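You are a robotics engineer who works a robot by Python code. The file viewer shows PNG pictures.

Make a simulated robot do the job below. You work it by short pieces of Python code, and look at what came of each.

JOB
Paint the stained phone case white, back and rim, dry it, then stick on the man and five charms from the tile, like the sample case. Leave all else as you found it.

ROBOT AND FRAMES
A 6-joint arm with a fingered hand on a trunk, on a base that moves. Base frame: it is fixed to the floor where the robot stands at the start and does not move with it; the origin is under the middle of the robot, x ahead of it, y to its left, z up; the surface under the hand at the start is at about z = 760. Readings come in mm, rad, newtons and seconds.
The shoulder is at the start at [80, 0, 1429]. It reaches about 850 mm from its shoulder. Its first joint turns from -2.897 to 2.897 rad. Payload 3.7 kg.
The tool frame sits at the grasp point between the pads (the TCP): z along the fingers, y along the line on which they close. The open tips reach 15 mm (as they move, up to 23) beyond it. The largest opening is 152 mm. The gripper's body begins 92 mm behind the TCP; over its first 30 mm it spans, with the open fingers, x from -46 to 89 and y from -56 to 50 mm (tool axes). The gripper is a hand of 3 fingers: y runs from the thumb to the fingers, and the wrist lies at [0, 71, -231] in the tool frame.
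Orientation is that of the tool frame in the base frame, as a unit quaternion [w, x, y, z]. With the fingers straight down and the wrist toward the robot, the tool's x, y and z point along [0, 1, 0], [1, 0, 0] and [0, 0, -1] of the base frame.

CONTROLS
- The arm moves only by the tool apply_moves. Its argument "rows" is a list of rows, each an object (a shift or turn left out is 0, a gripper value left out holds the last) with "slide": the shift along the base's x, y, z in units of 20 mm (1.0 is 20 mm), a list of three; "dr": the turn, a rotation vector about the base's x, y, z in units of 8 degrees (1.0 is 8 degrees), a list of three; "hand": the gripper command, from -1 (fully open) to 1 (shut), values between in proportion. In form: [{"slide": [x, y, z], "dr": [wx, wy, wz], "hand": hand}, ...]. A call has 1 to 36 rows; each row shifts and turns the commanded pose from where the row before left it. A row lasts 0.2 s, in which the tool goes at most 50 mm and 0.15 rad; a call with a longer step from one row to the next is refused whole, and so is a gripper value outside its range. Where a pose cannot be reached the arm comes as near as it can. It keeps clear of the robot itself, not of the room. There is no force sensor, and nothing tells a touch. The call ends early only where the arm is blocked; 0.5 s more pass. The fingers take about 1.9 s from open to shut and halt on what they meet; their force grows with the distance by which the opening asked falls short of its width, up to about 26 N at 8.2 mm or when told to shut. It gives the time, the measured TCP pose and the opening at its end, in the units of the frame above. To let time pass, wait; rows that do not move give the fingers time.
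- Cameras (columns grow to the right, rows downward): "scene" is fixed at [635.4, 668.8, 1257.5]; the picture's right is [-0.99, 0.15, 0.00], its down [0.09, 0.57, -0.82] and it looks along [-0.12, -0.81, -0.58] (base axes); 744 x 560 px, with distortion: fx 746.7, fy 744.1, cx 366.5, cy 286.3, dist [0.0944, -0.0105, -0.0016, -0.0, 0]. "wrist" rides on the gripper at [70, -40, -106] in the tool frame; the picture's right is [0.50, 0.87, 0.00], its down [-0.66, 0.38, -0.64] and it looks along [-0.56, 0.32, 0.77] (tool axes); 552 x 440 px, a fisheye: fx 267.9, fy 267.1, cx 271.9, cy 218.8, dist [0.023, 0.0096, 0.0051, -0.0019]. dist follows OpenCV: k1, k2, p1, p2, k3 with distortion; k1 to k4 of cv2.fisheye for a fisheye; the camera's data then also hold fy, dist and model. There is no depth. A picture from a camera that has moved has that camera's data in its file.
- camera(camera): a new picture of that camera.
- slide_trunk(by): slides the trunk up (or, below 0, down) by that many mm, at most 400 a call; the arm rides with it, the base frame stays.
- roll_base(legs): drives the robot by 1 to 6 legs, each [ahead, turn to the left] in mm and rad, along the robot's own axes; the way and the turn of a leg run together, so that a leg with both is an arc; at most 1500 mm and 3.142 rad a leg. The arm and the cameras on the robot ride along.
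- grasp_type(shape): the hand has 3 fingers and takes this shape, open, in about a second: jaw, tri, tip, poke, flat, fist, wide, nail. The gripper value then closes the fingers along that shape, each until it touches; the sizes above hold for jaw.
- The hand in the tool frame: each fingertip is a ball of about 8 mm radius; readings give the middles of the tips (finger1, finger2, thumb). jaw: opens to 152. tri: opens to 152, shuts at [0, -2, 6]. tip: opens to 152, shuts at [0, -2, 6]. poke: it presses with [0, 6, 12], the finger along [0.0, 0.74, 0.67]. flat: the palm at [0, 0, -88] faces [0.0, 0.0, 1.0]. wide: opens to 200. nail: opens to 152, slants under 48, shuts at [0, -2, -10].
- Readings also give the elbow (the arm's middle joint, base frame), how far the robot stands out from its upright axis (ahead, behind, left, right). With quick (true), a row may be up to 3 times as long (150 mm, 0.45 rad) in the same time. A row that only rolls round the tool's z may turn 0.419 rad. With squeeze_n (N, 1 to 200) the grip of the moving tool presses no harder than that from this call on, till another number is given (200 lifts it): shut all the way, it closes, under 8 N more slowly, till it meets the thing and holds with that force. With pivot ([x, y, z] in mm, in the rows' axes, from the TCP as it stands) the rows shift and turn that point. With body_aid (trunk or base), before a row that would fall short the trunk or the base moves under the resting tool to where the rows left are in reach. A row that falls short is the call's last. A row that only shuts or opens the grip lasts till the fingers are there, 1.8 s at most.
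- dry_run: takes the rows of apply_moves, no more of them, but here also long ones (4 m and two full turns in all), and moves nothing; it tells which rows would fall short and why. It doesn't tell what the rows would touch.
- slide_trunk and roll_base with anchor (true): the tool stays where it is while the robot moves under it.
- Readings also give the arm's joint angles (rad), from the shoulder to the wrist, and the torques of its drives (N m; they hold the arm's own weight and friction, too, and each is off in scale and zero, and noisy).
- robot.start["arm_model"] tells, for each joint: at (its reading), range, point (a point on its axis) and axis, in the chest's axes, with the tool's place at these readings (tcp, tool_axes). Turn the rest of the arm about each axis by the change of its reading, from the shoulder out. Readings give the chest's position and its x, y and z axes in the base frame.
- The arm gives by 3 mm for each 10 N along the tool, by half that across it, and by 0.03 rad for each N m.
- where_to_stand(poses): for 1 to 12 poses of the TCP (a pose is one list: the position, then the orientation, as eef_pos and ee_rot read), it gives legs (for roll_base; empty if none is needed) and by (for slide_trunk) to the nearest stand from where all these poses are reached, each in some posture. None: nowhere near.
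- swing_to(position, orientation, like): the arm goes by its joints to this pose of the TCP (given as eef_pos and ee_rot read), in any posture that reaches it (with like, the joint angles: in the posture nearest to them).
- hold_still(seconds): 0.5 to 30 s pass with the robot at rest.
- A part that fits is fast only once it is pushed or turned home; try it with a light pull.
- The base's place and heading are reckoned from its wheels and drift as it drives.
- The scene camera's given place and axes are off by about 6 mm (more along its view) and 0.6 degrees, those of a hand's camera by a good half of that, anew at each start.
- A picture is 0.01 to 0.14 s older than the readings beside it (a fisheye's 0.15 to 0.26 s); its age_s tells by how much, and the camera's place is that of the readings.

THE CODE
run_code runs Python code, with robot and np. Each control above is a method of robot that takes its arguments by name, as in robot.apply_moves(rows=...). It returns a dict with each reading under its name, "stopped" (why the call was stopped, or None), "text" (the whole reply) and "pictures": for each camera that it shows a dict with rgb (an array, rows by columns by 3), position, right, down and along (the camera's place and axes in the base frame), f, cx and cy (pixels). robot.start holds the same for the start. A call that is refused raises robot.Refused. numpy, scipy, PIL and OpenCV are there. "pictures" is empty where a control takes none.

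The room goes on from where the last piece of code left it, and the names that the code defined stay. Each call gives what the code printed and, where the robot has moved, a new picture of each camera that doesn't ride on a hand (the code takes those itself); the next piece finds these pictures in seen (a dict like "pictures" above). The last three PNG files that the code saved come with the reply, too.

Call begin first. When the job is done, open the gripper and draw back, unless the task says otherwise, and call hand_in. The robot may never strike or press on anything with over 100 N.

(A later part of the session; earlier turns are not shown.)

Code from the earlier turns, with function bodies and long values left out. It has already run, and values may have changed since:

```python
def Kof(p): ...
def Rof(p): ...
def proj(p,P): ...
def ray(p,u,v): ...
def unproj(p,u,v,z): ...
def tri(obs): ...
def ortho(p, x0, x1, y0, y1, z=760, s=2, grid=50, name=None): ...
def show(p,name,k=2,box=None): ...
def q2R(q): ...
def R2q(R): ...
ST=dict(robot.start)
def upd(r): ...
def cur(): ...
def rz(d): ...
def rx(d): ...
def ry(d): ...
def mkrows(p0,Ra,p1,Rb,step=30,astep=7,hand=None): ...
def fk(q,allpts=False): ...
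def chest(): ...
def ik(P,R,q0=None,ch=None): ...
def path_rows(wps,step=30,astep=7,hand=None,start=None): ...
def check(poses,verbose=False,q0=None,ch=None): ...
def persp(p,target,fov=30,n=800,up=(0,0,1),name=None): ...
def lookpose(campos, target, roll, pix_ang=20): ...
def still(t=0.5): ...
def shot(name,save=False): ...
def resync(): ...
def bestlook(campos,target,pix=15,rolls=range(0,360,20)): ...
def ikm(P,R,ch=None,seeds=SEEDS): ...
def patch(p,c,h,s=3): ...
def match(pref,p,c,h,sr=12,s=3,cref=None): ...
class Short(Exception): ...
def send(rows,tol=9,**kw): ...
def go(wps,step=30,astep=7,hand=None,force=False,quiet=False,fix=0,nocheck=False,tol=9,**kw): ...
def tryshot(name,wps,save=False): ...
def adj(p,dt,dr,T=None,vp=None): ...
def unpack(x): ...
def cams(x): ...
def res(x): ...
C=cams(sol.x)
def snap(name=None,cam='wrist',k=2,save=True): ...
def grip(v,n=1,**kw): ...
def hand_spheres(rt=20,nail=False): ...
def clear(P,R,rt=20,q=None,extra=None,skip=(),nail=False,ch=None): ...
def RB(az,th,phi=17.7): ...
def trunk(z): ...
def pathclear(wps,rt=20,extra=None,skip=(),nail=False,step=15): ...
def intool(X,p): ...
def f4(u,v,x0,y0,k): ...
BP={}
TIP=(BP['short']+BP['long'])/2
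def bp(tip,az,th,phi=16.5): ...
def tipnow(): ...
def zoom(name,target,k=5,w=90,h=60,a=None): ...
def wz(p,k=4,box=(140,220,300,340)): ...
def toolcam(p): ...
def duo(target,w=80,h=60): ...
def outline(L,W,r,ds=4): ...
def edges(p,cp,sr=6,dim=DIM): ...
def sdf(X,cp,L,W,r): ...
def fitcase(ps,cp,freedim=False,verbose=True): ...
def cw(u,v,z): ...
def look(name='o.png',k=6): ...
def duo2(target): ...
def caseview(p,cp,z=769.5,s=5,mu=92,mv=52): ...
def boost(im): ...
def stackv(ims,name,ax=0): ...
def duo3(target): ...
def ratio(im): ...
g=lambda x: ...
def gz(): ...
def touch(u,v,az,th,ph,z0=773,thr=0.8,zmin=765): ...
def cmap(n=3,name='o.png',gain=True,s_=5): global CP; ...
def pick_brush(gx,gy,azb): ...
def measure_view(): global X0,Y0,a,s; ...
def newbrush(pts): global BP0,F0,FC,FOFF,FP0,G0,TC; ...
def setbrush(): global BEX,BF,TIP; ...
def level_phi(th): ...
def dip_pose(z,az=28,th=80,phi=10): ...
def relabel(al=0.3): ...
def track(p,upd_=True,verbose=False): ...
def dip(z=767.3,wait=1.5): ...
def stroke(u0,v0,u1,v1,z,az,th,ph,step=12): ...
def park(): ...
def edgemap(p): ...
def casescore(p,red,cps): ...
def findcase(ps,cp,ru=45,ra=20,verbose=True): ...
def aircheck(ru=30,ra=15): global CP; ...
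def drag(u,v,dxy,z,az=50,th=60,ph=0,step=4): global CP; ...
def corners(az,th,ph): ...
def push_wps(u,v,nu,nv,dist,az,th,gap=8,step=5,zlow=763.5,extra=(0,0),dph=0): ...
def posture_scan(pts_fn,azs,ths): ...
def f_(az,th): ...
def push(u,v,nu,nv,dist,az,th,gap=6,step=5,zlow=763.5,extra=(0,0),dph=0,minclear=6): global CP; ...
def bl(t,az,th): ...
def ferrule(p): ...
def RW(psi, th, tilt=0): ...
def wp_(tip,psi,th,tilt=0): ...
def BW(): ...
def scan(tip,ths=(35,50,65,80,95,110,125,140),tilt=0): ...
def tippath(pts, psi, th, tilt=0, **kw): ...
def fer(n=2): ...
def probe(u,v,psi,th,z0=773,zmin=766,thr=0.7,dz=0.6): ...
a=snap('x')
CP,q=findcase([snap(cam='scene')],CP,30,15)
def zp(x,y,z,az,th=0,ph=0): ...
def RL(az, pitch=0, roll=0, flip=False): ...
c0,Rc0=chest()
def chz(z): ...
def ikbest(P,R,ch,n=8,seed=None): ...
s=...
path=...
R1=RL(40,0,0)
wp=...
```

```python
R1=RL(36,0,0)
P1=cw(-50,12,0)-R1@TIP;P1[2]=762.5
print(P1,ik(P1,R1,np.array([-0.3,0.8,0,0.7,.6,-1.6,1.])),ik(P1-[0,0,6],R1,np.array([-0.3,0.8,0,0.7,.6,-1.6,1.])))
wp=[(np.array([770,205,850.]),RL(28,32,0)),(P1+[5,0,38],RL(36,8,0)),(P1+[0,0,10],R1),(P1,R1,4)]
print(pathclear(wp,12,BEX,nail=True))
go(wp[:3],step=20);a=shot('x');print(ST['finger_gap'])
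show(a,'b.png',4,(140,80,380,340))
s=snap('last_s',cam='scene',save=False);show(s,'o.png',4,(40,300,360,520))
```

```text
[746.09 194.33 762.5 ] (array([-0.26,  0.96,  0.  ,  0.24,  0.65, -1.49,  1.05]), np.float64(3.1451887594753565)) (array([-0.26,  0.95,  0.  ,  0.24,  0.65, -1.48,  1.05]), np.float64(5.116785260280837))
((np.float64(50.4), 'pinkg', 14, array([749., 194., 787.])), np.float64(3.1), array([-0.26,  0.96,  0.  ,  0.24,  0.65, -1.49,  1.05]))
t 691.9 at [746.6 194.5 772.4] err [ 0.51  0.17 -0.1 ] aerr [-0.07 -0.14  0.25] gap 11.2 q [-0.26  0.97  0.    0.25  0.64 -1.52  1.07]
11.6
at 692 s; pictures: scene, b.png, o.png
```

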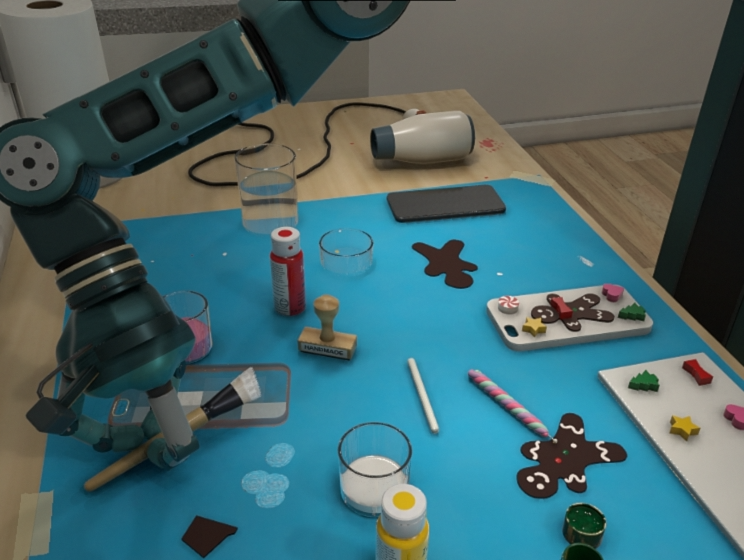

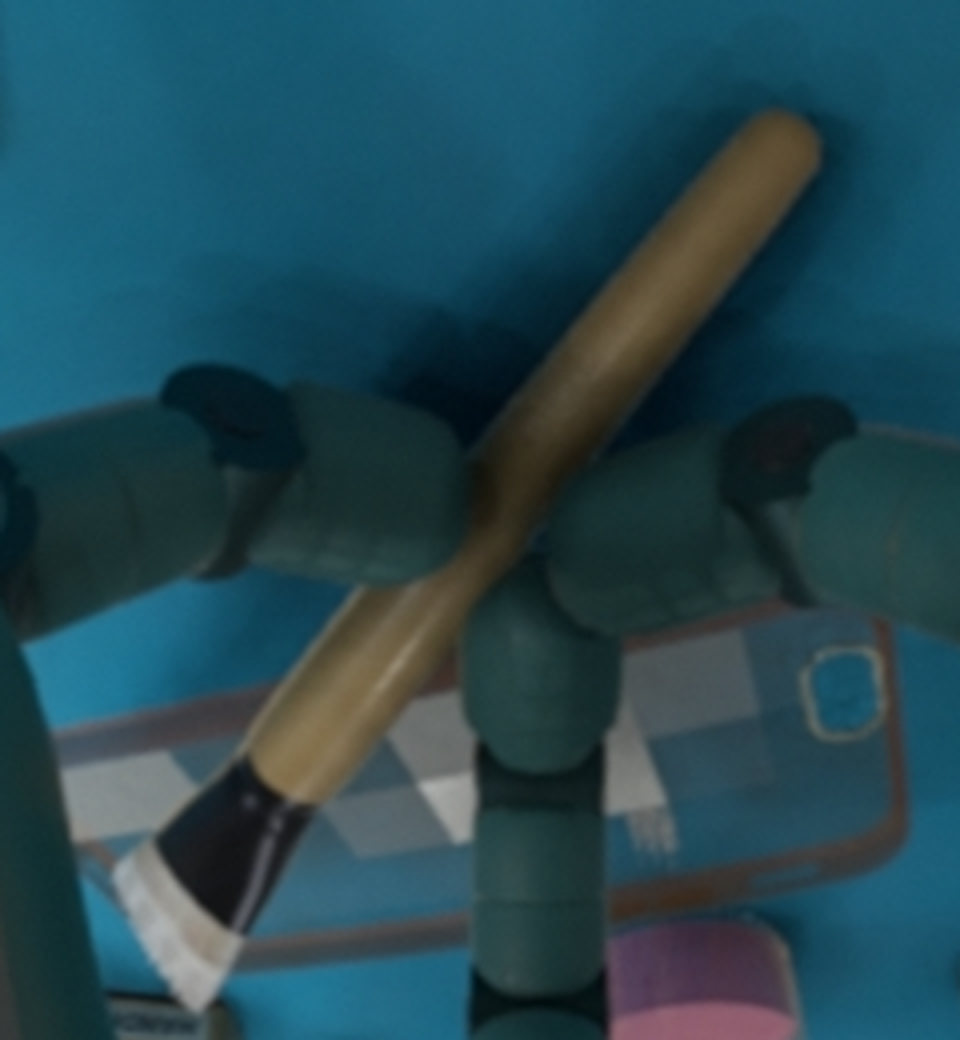

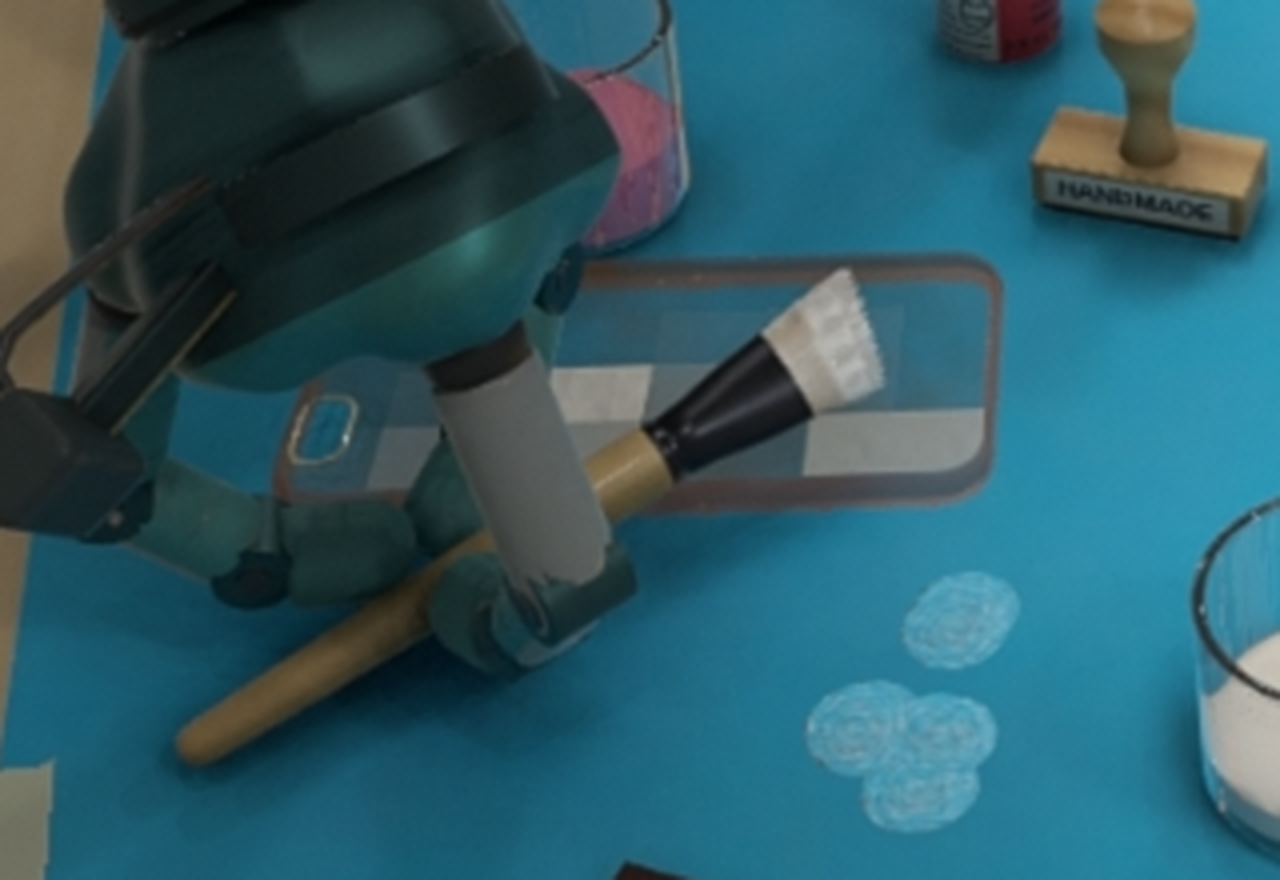

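```python
trunk(1265)
P1=P1+[-8,9,0]
go([(P1+[0,0,10],R1),(P1,R1,4)],step=10,fix=1)
grip(0.72,1);grip(0.62,2);print(ST['finger_gap'],ST['fingertips'])
a=shot('x')
go([(P1+[0,0,35],R1)],step=10)
b=shot('y')
stackv([wz(x,3,(140,80,380,360)) for x in (a,b)],'b.png',1)
s=snap('last_s',cam='scene',save=False);show(s,'o.png',4,(40,300,360,520))
```

```text
chest [190.5, 0.2, 1278.9] [746.5, 194.5, 772.3]
t 697.1 at [739.2 203.4 764.7] err [1.11 0.07 2.2 ] aerr [ 0.04 -0.11  0.25] gap 13.2 q [-0.28  0.88  0.    0.46  0.65 -1.61  1.15]
30.0 [[20.1, 11.0, -9.6], [-21.7, 11.8, -9.3], [-0.7, -23.2, -10.0]]
t 701.1 at [738.8 202.3 794.1] err [ 0.71 -1.03 -3.4 ] aerr [-0.29 -0.22  0.25] gap 29.2 q [-0.28  0.8   0.    0.74  0.66 -1.77  1.28]
at 702 s; pictures: scene, b.png, o.png
```

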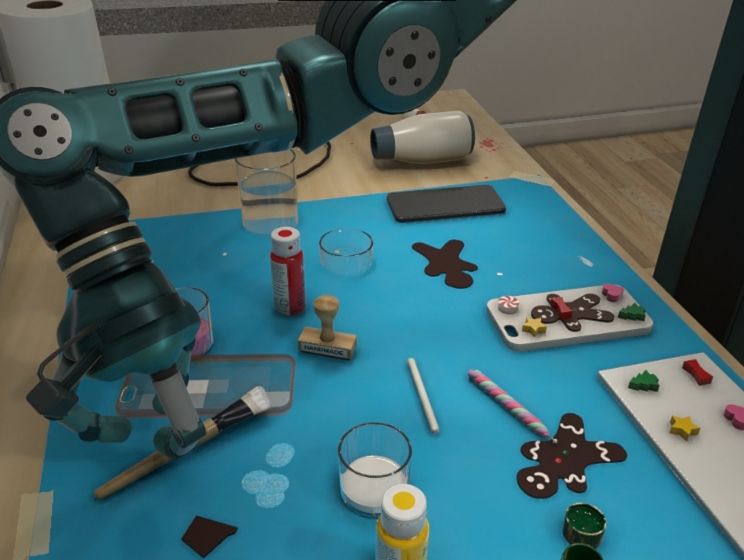

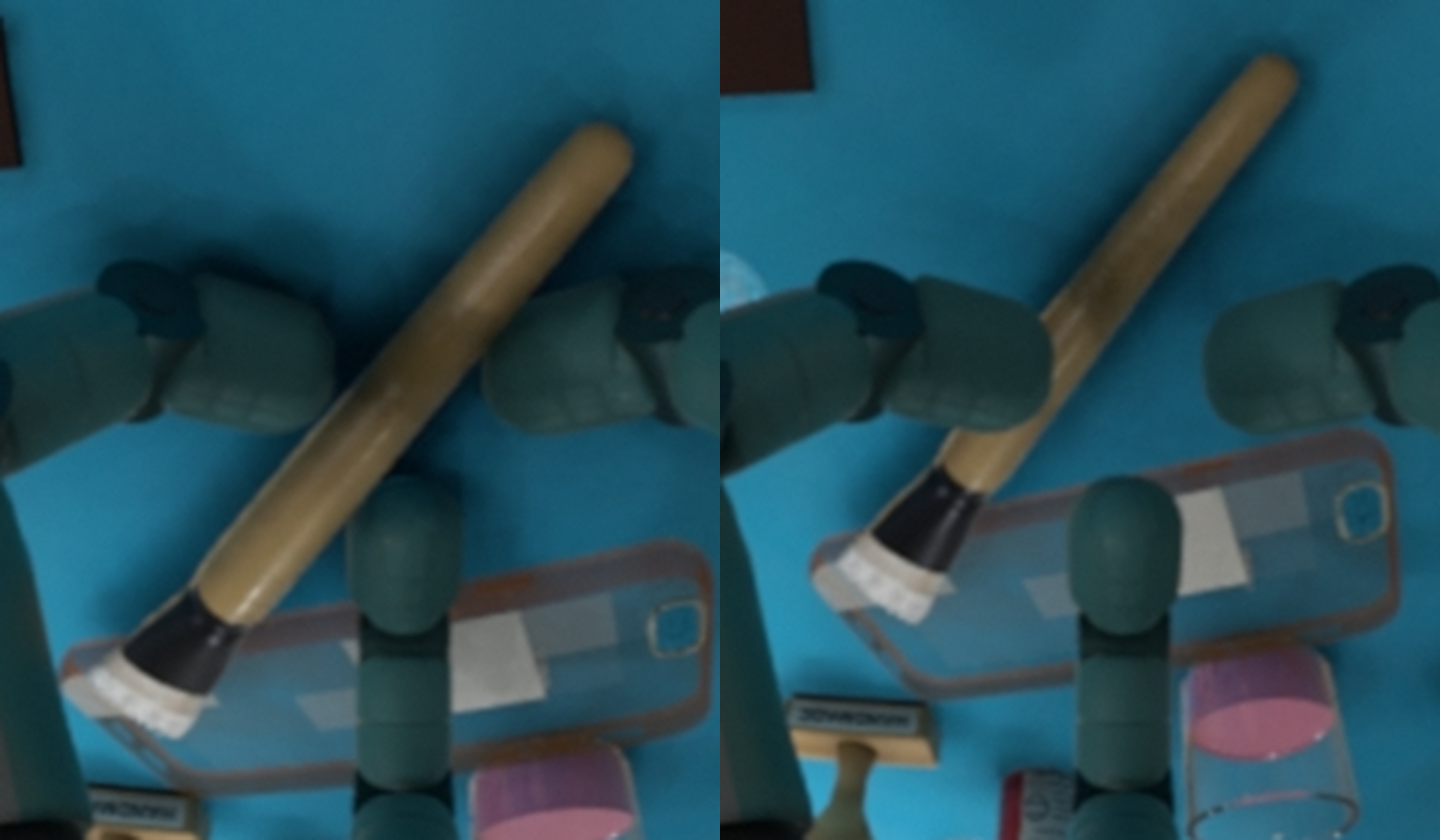

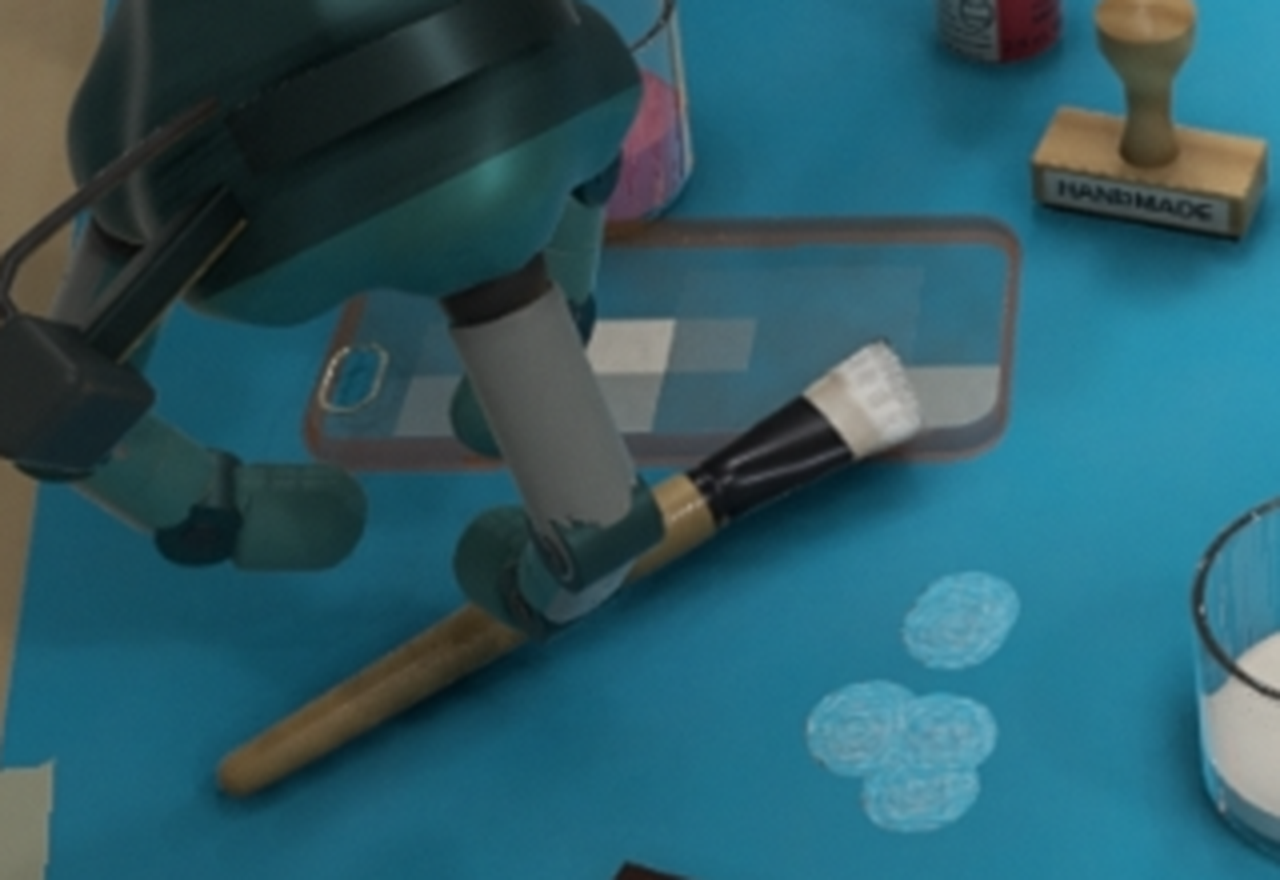

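```python
s=snap('last_s',cam='scene',save=False)
CP,q=findcase([s,C['y']],CP+[-3,-15,0],20,10)
w=C['y']
def P4s(u,v): return f4(u,v,40,300,4)
def P3w(u,v): return f4(u-720,v,140,80,3)
E,e=tri([(s,*P4s(222,782)),(w,*P3w(1283,58))]);print(E,e)
Fm,e=tri([(s,*P4s(703,497)),(w,*P3w(963,480))]);print(Fm,e)
T1,e=tri([(s,*P4s(882,342)),(w,*P3w(918,622))]);T2,e2=tri([(s,*P4s(920,428)),(w,*P3w(832,568))]);print(T1,T2,e,e2)
d=E-Fm;print(np.degrees(np.arctan2(d[1],d[0])),np.linalg.norm(d))
ortho(s,590,830,20,290,765,4,20,'o.png');ortho(w,590,830,20,290,765,4,20,'b.png')
```

```text
case [697.   118.96  -7.13] score 0.58
[782.31 238.45 765.26] [array([ 0.6, -0.4]), array([ 0.6, -0.9])]
[689.25 182.48 775.89] [array([ 0.1, -1.7]), array([-0.4, -2.2])]
[649.52 140.95 777.67] [641.8  169.7  777.63] [array([-0.2, -0.9]), array([-0.4, -1. ])] [array([-0.1, -1.6]), array([-0.5, -1.8])]
31.02448372680282 109.11913224845753
at 702 s; pictures: o.png, b.png
```

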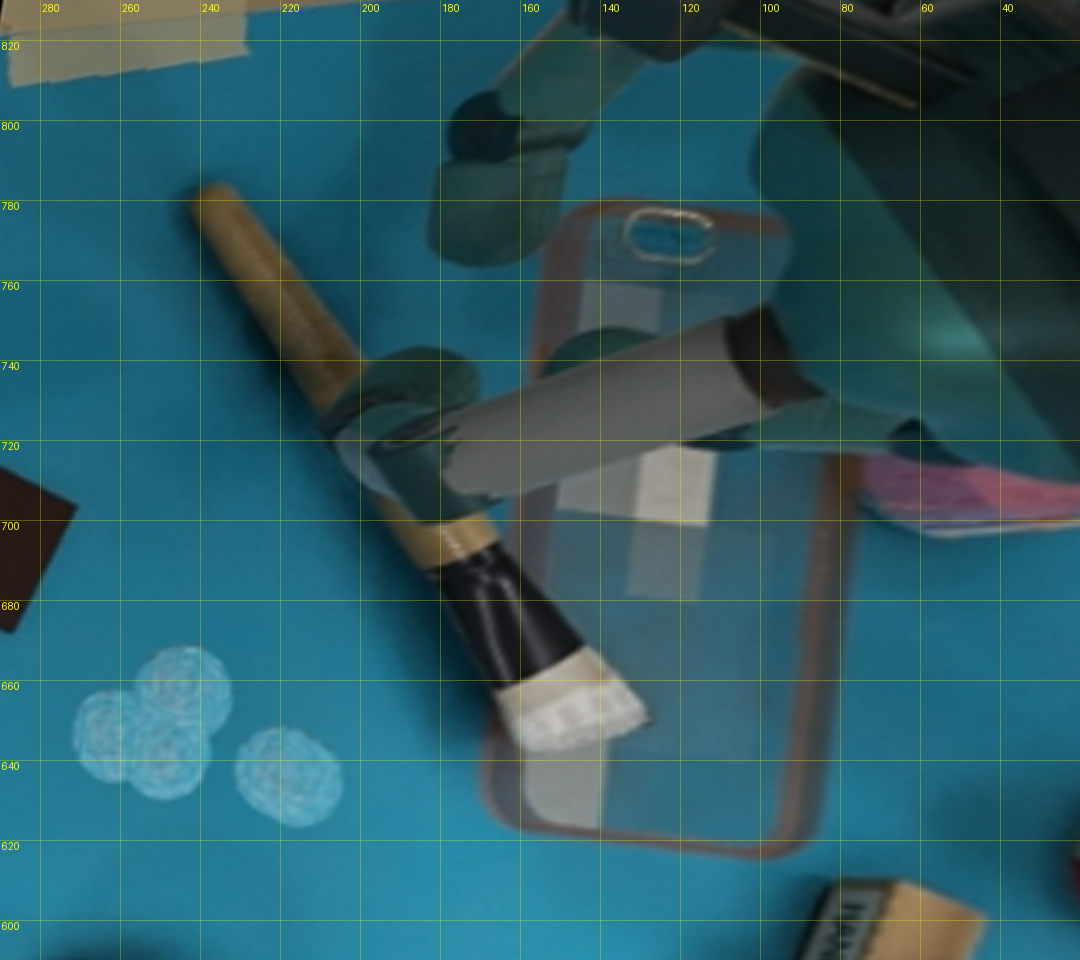

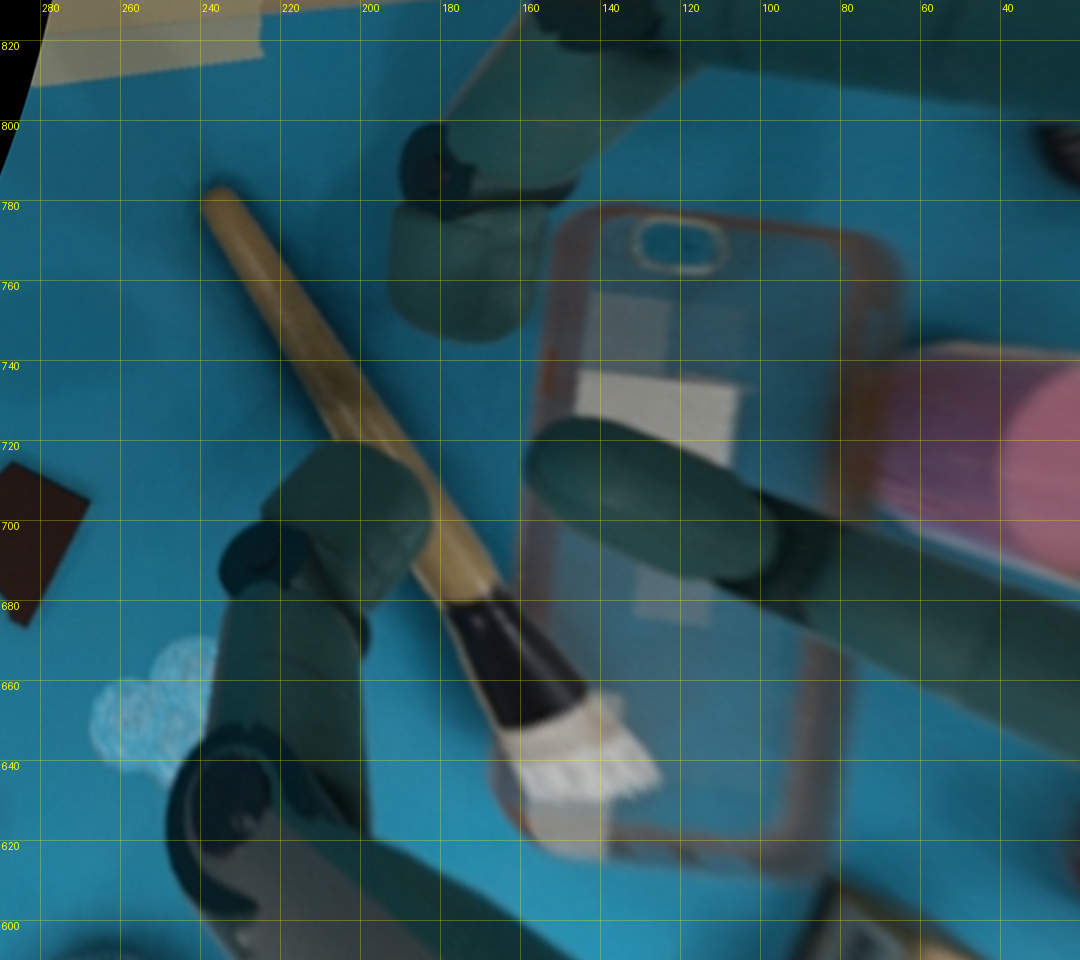

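```python
ax=(E-Fm)/np.linalg.norm(E-Fm);G=E-ax*64;print(G)
R2=RL(31,-5,0);P2=G+R2[:,1]*4.0+R2[:,2]*7.5;print(P2)
go([(P2+[0,0,25],R2)],step=15,fix=2)
go([(P2,R2)],step=5,fix=2)
a=shot('x')
grip(1,squeeze_n=5);grip(1,2);print(ST['finger_gap'],ST['fingertips'],ST['eef_pos'])
b=shot('x')
go([(P2+[0,0,16],R2)],step=6);grip(1,3,squeeze_n=8);print(ST['finger_gap'],ST['fingertips'])
c=shot('x')
stackv([wz(x,2,(130,80,430,360)) for x in (a,b,c)],'b.png',1)
s=snap('last_s',cam='scene',save=False);show(s,'o.png',4,(40,300,360,520))
```

```text
[727.73 205.62 771.5 ]
[729.23 201.86 764.02]
t 703.6 at [728.2 201.8 788.5] err [-1.03 -0.06 -0.52] aerr [ 0.01  0.24 -0.01] gap 29.2 q [-0.29  0.83  0.    0.65  0.66 -1.73  1.38]
t 706.2 at [729.4 201.9 764.1] err [0.17 0.04 0.08] aerr [-0.07  0.09 -0.12] gap 29.2 q [-0.29  0.96  0.    0.28  0.65 -1.53  1.23]
10.1 [[6.9, 4.0, -10.2], [-7.4, 5.2, -8.9], [-1.0, -21.3, -10.6]] [729.6, 201.7, 764.4]
t 710.1 at [729.8 203.5 779.5] err [ 0.57  1.64 -0.52] aerr [-0.07  0.09 -0.12] gap 10.0 q [-0.29  0.86  0.    0.55  0.65 -1.67  1.33]
9.0 [[5.7, 3.7, -10.1], [-6.3, 3.5, -10.1], [-0.5, -21.2, -9.2]]
at 712 s; pictures: scene, b.png, o.png
```

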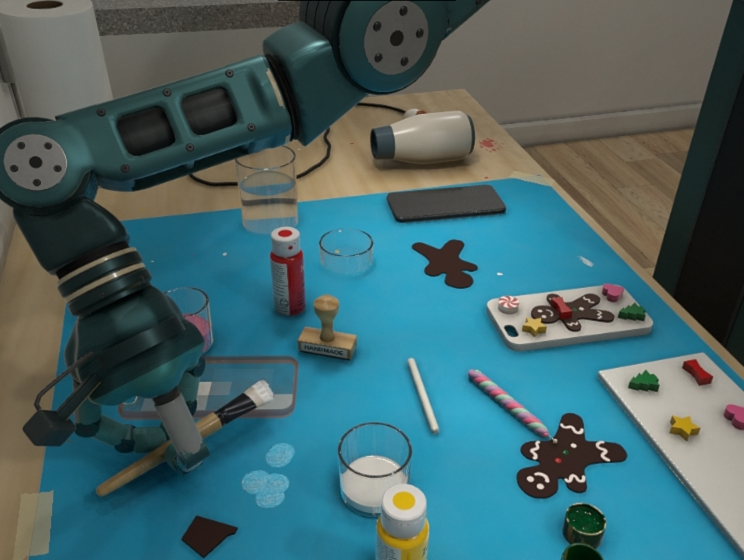

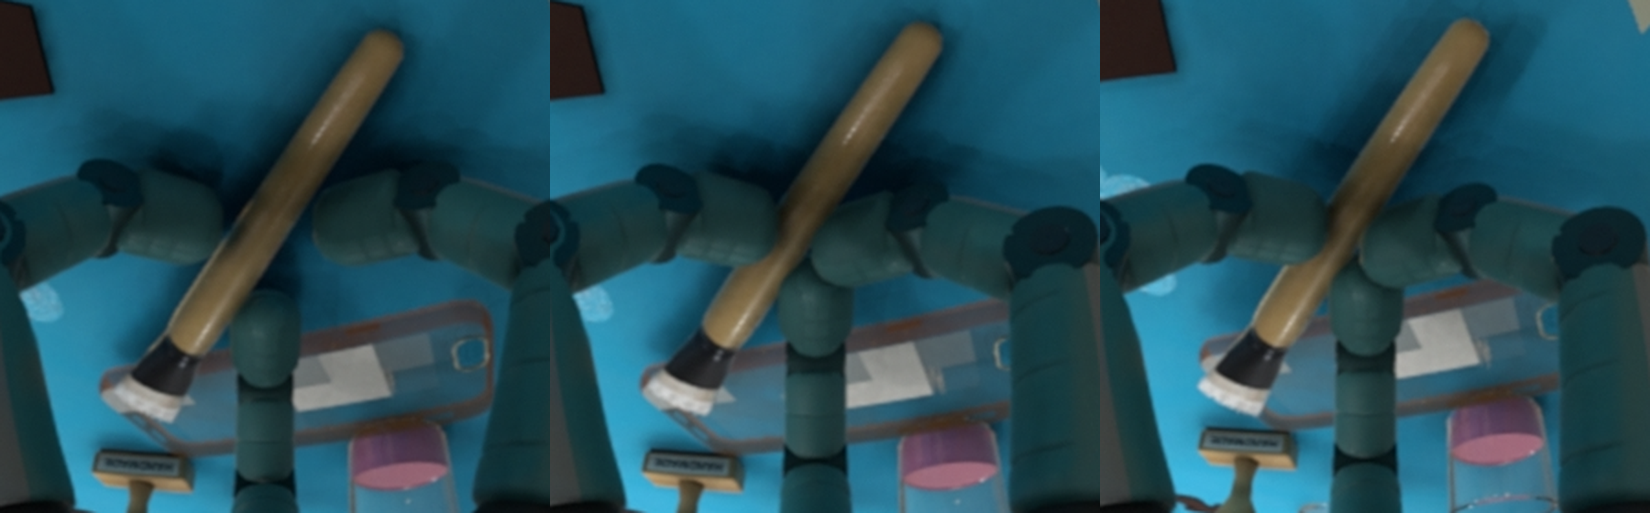

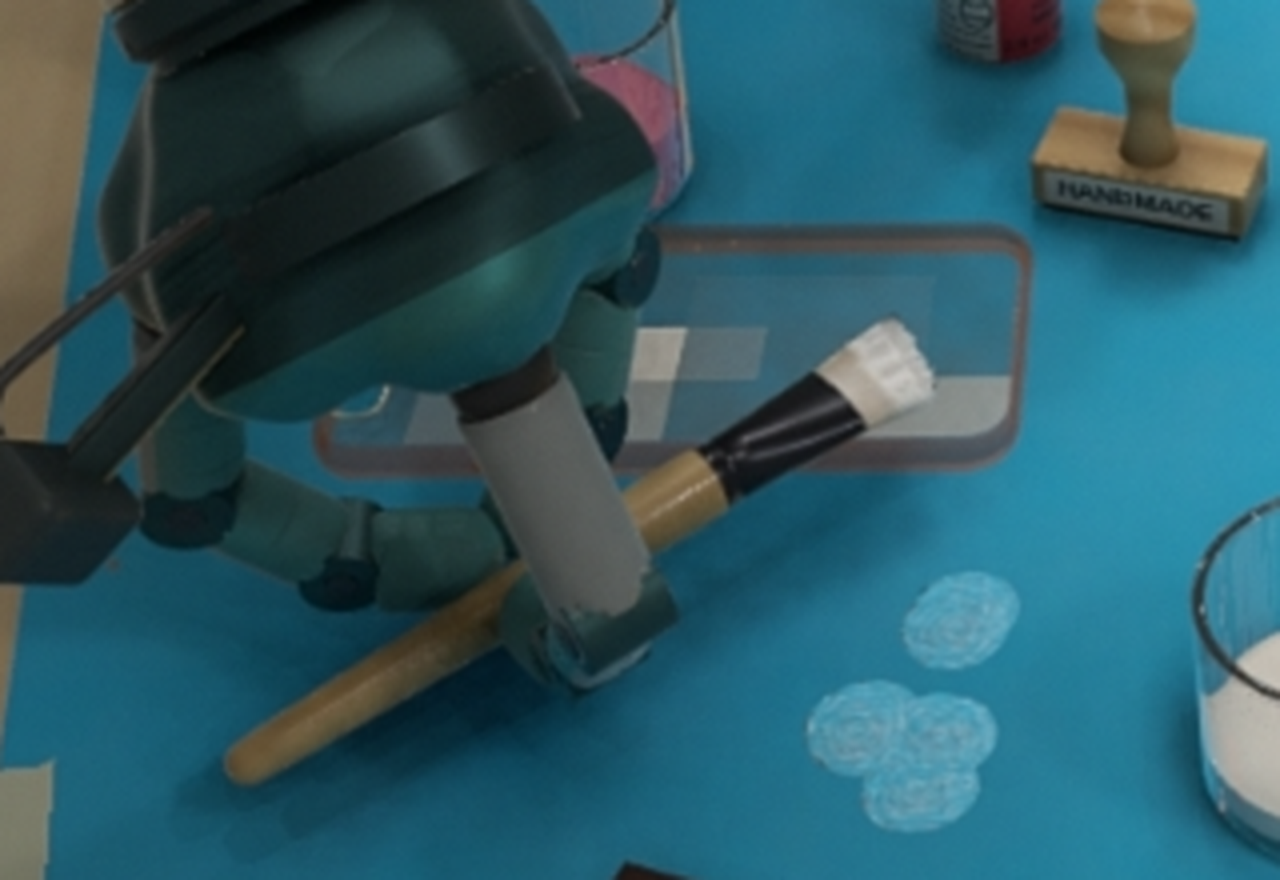

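```python
go([(np.array([722,205,812.]),RL(33,0,0)),(np.array([700,205,815.]),RL(45,0,-8))],step=15)
upd(robot.slide_trunk(by=40.0,anchor=True));resync();print(ST['chest position'],ST['eef_pos'],ST['finger_gap'])
upd(robot.slide_trunk(by=40.0,anchor=True));resync();print(ST['chest position'],ST['eef_pos'],ST['finger_gap'])
TIP=np.array([-100,-8,-8.]);BEX=np.array([[-100+d,-8,-8,r] for d,r in [(6,15),(25,12),(45,10),(65,9),(90,8),(130,6),(158,6)]],float)
path=[((690,205,818),65,0,-15),((678,210,820),90,-3,-22),((665,208,822),115,-6,-22),((652,195,822),135,-6,-22),((640,175,815),155,-5,-15),((630,152,795),170,0,-5),((630,148,774),170,0,0)]
for zc in [ST['chest position'][2],1380]:
    q=np.array(ST['joint angles']);print(zc)
    for P,az,pi,ro in path:
        R=RL(az,pi,ro);q,e=ik(P,R,q,chz(zc));print(P,az,round(e,1),q,clear(np.array(P,float),R,12,q,BEX,nail=True,ch=chz(zc)),'tip',P+R@TIP)
measure_view()
```

```text
t 713.6 at [700.6 205.9 814.6] err [ 0.6  0.9 -0.4] aerr [-0.16  0.52 -0.02] gap 8.9 q [-0.38  0.63  0.    1.17  0.56 -1.99  1.35]
[190.7, 0.3, 1317.6] [700.4, 206.3, 814.2] 8.9
[191.5, -0.3, 1358.4] [701.8, 205.9, 813.8] 9.0
1358.4
(690, 205, 818) 65 0.0 [-0.44  0.56  0.    1.04  0.35 -1.87  0.94] (np.float64(41.5), 'stampb', 22) tip [638.86 118.51 823.66]
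(678, 210, 820) 90 0.0 [-0.53  0.46  0.    1.21  0.12 -1.97  0.56] (np.float64(38.8), 'pinkg', 22) tip [667.59 110.37 829.65]
(665, 208, 822) 115 6.8 [-0.55  0.39  0.    1.32 -0.07 -2.01  0.11] (np.float64(29.5), 'pinkg', 22) tip [697.4  113.88 836.85]
(652, 195, 822) 135 5.8 [-0.52  0.3   0.    1.45 -0.2  -2.01 -0.32] (np.float64(21.1), 'whiteg', 28) tip [714.63 117.64 836.85]
(640, 175, 815) 155 4.4 [-0.5   0.31  0.    1.43 -0.36 -2.01 -0.73] (np.float64(28.7), 'pinkg', 22) tip [725.7  124.23 829.35]
(630, 152, 795) 170 0.0 [-0.51  0.37  0.    1.25 -0.51 -1.98 -1.01] (np.float64(18.0), 'stamp', 19) tip [726.98 126.1  802.27]
(630, 148, 774) 170 0.0 [-0.53  0.43  0.    1.05 -0.55 -1.93 -0.94] (np.float64(10.6), 'stampb', 20) tip [727.09 122.76 782.  ]
1380
(690, 205, 818) 65 0.0 [-0.44  0.57  0.    0.93  0.34 -1.78  0.9 ] (np.float64(41.5), 'stampb', 22) tip [638.86 118.51 823.66]
(678, 210, 820) 90 0.0 [-0.53  0.46  0.    1.12  0.12 -1.88  0.55] (np.float64(38.8), 'pinkg', 22) tip [667.59 110.37 829.65]
(665, 208, 822) 115 0.0 [-0.55  0.4   0.    1.24 -0.07 -1.96  0.11] (np.float64(29.5), 'pinkg', 22) tip [697.4  113.88 836.85]
(652, 195, 822) 135 0.0 [-0.52  0.31  0.    1.37 -0.19 -1.96 -0.3 ] (np.float64(21.1), 'whiteg', 28) tip [714.63 117.64 836.85]
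(640, 175, 815) 155 0.0 [-0.5   0.32  0.    1.35 -0.35 -1.95 -0.7 ] (np.float64(28.7), 'pinkg', 22) tip [725.7  124.23 829.35]
(630, 152, 795) 170 0.0 [-0.51  0.38  0.    1.15 -0.49 -1.9  -0.97] (np.float64(18.0), 'stamp', 19) tip [726.98 126.1  802.27]
(630, 148, 774) 170 0.0 [-0.53  0.45  0.    0.93 -0.53 -1.84 -0.89] (np.float64(10.6), 'stampb', 20) tip [727.09 122.76 782.  ]
9.1 [[5.7, 3.7, -10.1], [-7.3, 4.0, -9.1], [-0.5, -21.2, -9.2]]
104 321
at 717 s; pictures: scene, o.png, o2.png
```

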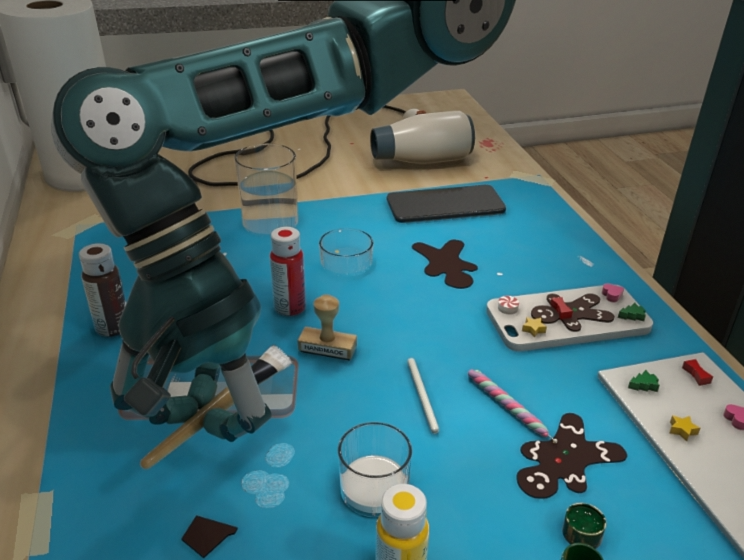

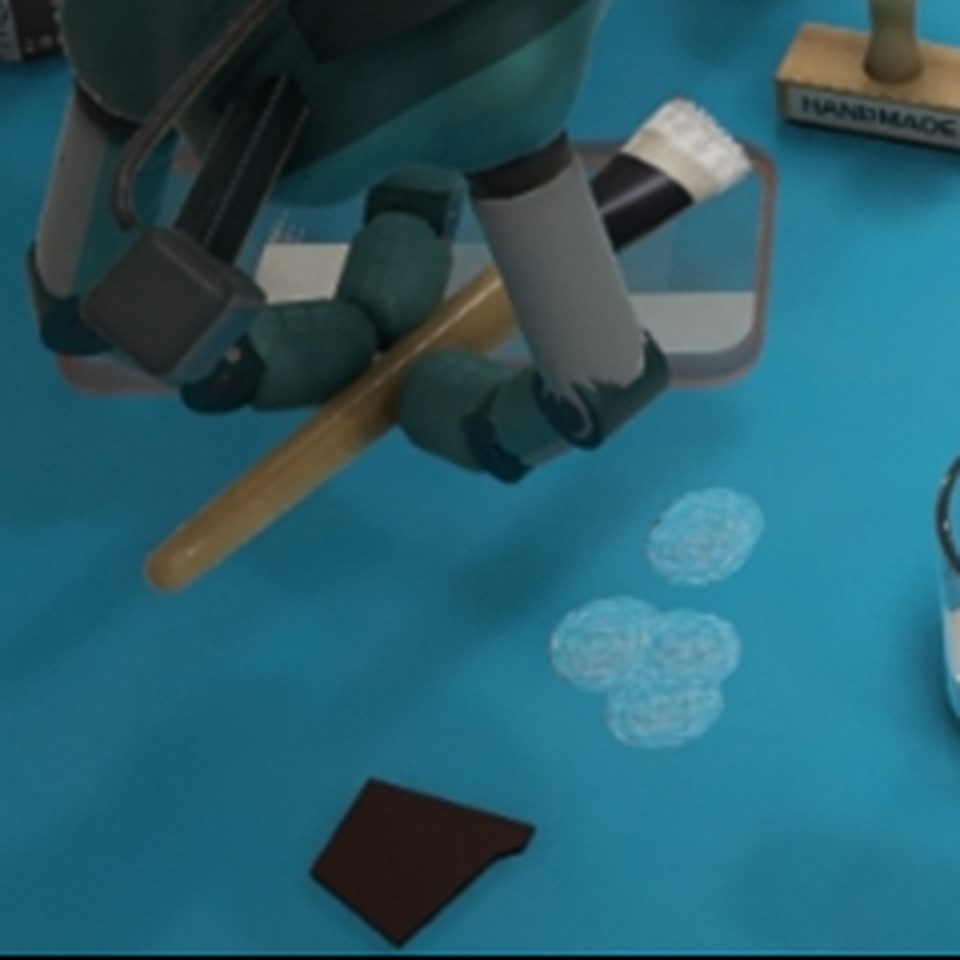

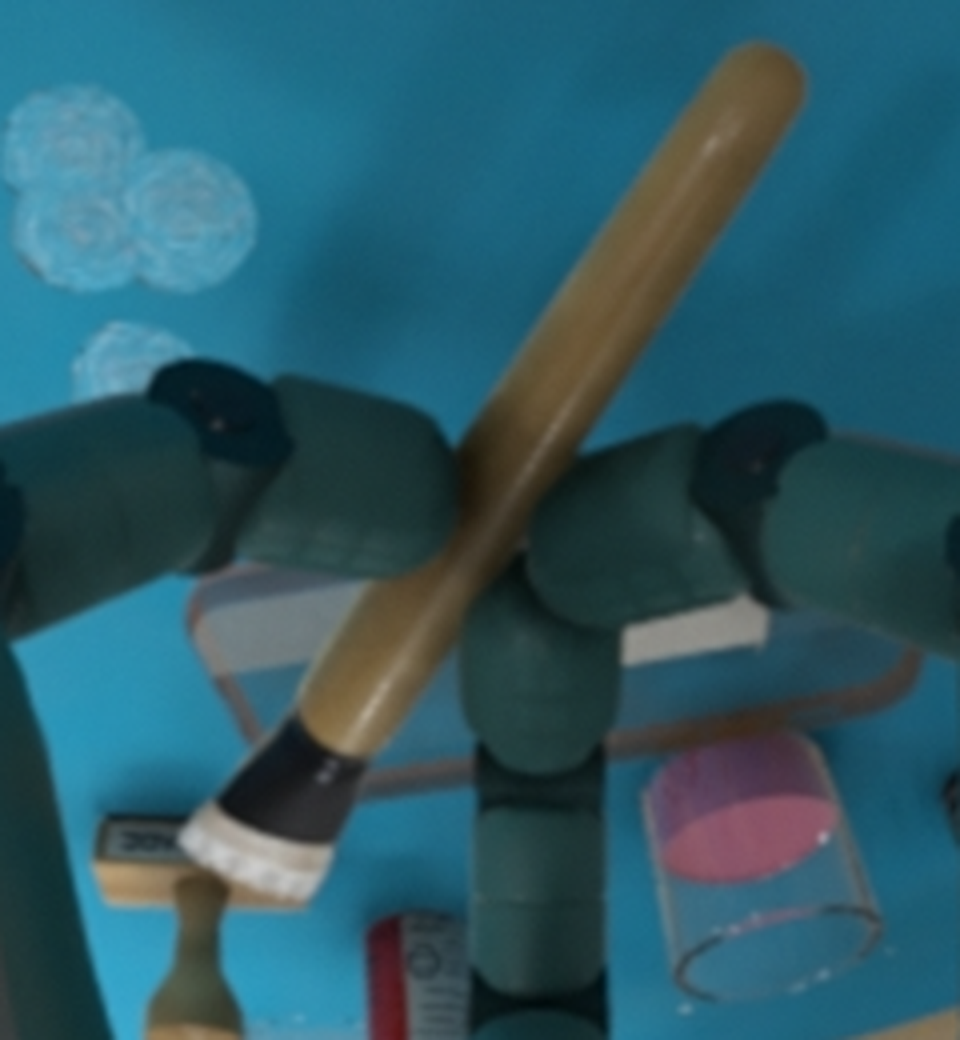

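```python
newbrush([('end',(155,583),(778,52)),('short',(752,165),(180,850)),('long',(680,100),(315,900))])
upd(robot.slide_trunk(by=27.0,anchor=True));resync();print(ST['chest position'],ST['eef_pos'],ST['finger_gap'])
wp=[(np.array(P,float),RL(az,pi,ro)) for P,az,pi,ro in path[:-1]]
print(pathclear(wp,12,BEX,nail=True))
go(wp,step=20,astep=5)
a=shot('x');show(a,'b.png',4,(140,80,380,340));print(ST['finger_gap'])
s=snap('last_s',cam='scene',save=False);show(s,'o.png',4,(100,260,420,480))
CP,q=findcase([s,a],CP,12,8)
p,R=cur();print(p+R@TIP,p+R@BP['end'])
```

```text
end [ 64.18 -15.02  -5.63] [array([ 0.8, -0.1]), array([ 1.5, -0.5])]
short [-92.51 -22.81  -4.23] [array([-0.2, -0.4]), array([-0.4, -0.4])]
long [-99.51   5.21  -0.65] [array([-0.5, -0.7]), array([-0.8, -0.7])]
[-96.01  -8.8   -2.44] 29.107768929482926 160.34586033596622
grip point [  0.   -12.53  -4.35]
[208.45 274.38] 331 [216.75 273.73]
[190.5, -0.2, 1385.8] [701.6, 205.7, 814.3] 9.1
((np.float64(15.9), 'whiteg', 27, array([655., 198., 822.])), np.float64(0.0), array([-0.5 ,  0.39,  0.  ,  1.12, -0.49, -1.88, -0.96]))
t 724.8 at [628.  152.8 794.4] err [-2.   0.8 -0.6] aerr [-0.28 -0.    0.12] gap 9.1 q [-0.51  0.39  0.    1.12 -0.49 -1.88 -0.95]
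9.1
case [694.5  121.88  -7.08] score 0.61
[721.29 127.49 796.48] [562.4  148.95 798.69]
at 725 s; pictures: scene, b.png, o.png
```

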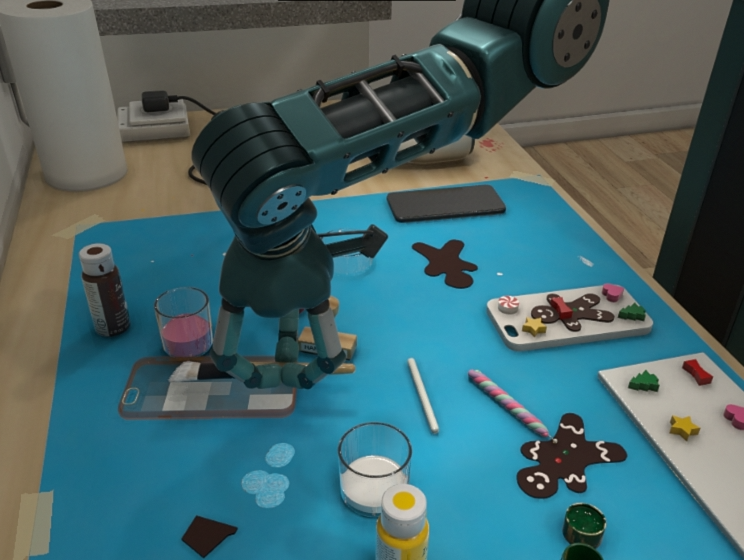

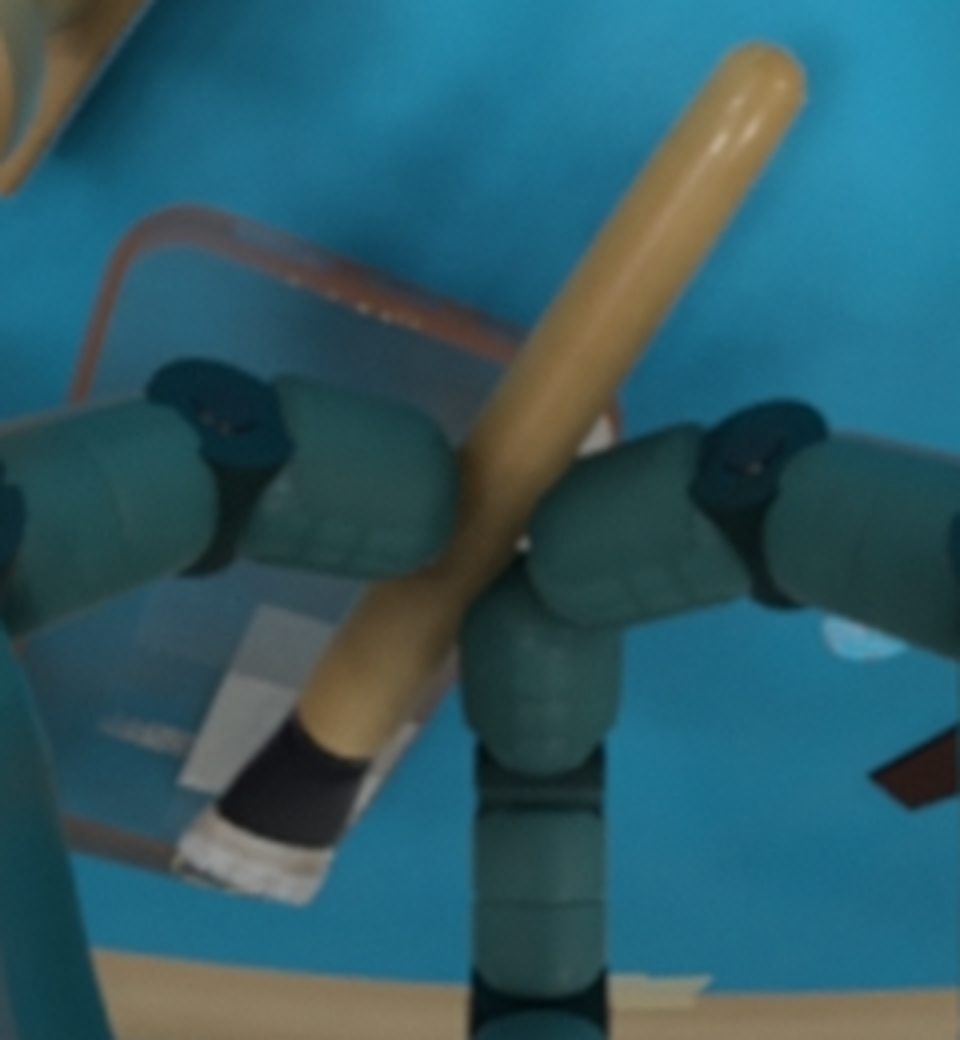

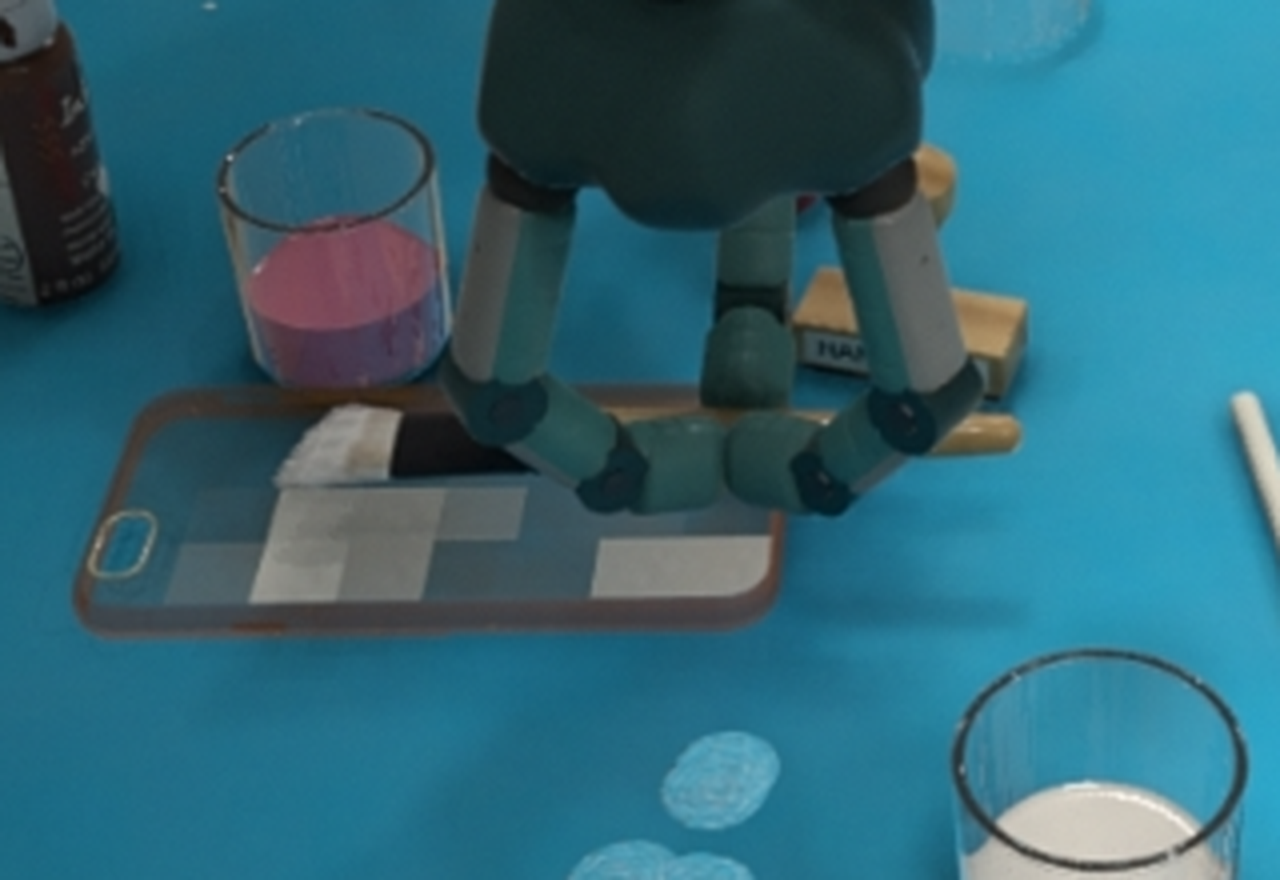

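```python
R3=RL(170,-1,0);P3=np.array([630,158,773.])
print(P3+R3@TIP,P3+R3@BP['end'],P3+R3@BP['short'],P3+R3@BP['long'],clear(P3,R3,24,None,None,nail=True))
go([(P3+[0,0,10],R3)],step=8,fix=1);go([(P3,R3)],step=3)
grip(0.78,1);grip(0.66,2);print(ST['finger_gap'],ST['fingertips'])
a=shot('x')
go([(P3+[0,0,40],R3)],step=10)
go([(np.array([600,165,870.]),RL(175,-8,-10))],step=20)
b=shot('y')
stackv([wz(x,3,(140,80,380,360)) for x in (a,b)],'b.png',1)
s=snap('last_s',cam='scene',save=False);show(s,'o.png',4,(100,260,420,480))
```

```text
[722.97 132.67 777.12] [564.1  154.37 777.51] [717.06 119.48 778.85] [728.88 145.86 775.39] (np.float64(10.2), 'stampb', 20)
t 727.0 at [629.6 157.4 782.4] err [-0.4 -0.6 -0.6] aerr [-0.02  0.08 -0.1 ] gap 9.1 q [-0.56  0.46  0.    0.94 -0.53 -1.85 -0.86]
t 728.3 at [629.3 159.5 772.9] err [-0.7  1.5 -0.1] aerr [-0.02  0.08  0.02] gap 9.1 q [-0.56  0.47  0.    0.88 -0.52 -1.81 -0.83]
26.8 [[18.8, 11.2, -11.2], [-18.7, 11.1, -9.8], [0.1, -21.5, -10.0]]
t 732.2 at [630.9 159.8 813.4] err [0.9 1.8 0.4] aerr [-0.02  0.08 -0.1 ] gap 26.8 q [-0.56  0.43  0.    1.1  -0.56 -1.97 -0.94]
Traceback (most recent call last):
  File "code120", line 7, in <module>
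    go([(np.array([600,165,870.]),RL(175,-8,-10))],step=20)
    ~~^^^^^^^^^^^^^^^^^^^^^^^^^^^^^^^^^^^^^^^^^^^^^^^^^^^^^
  File "code31", line 9, in go
    if 'would fall short' in d and not force: raise Exception(d['would fall short'])
                                              ^^^^^^^^^^^^^^^^^^^^^^^^^^^^^^^^^^^^^^
Exception: row 2, 3, 4 (row 2: joint 5 at its end (1 is at the shoulder); short by 13.0 mm and 0.035 rad; the last pose is in reach with the trunk moved by 50.0 mm; with body_aid the robot looks for a place from which the rows are in reach)
at 732 s; pictures: scene
```

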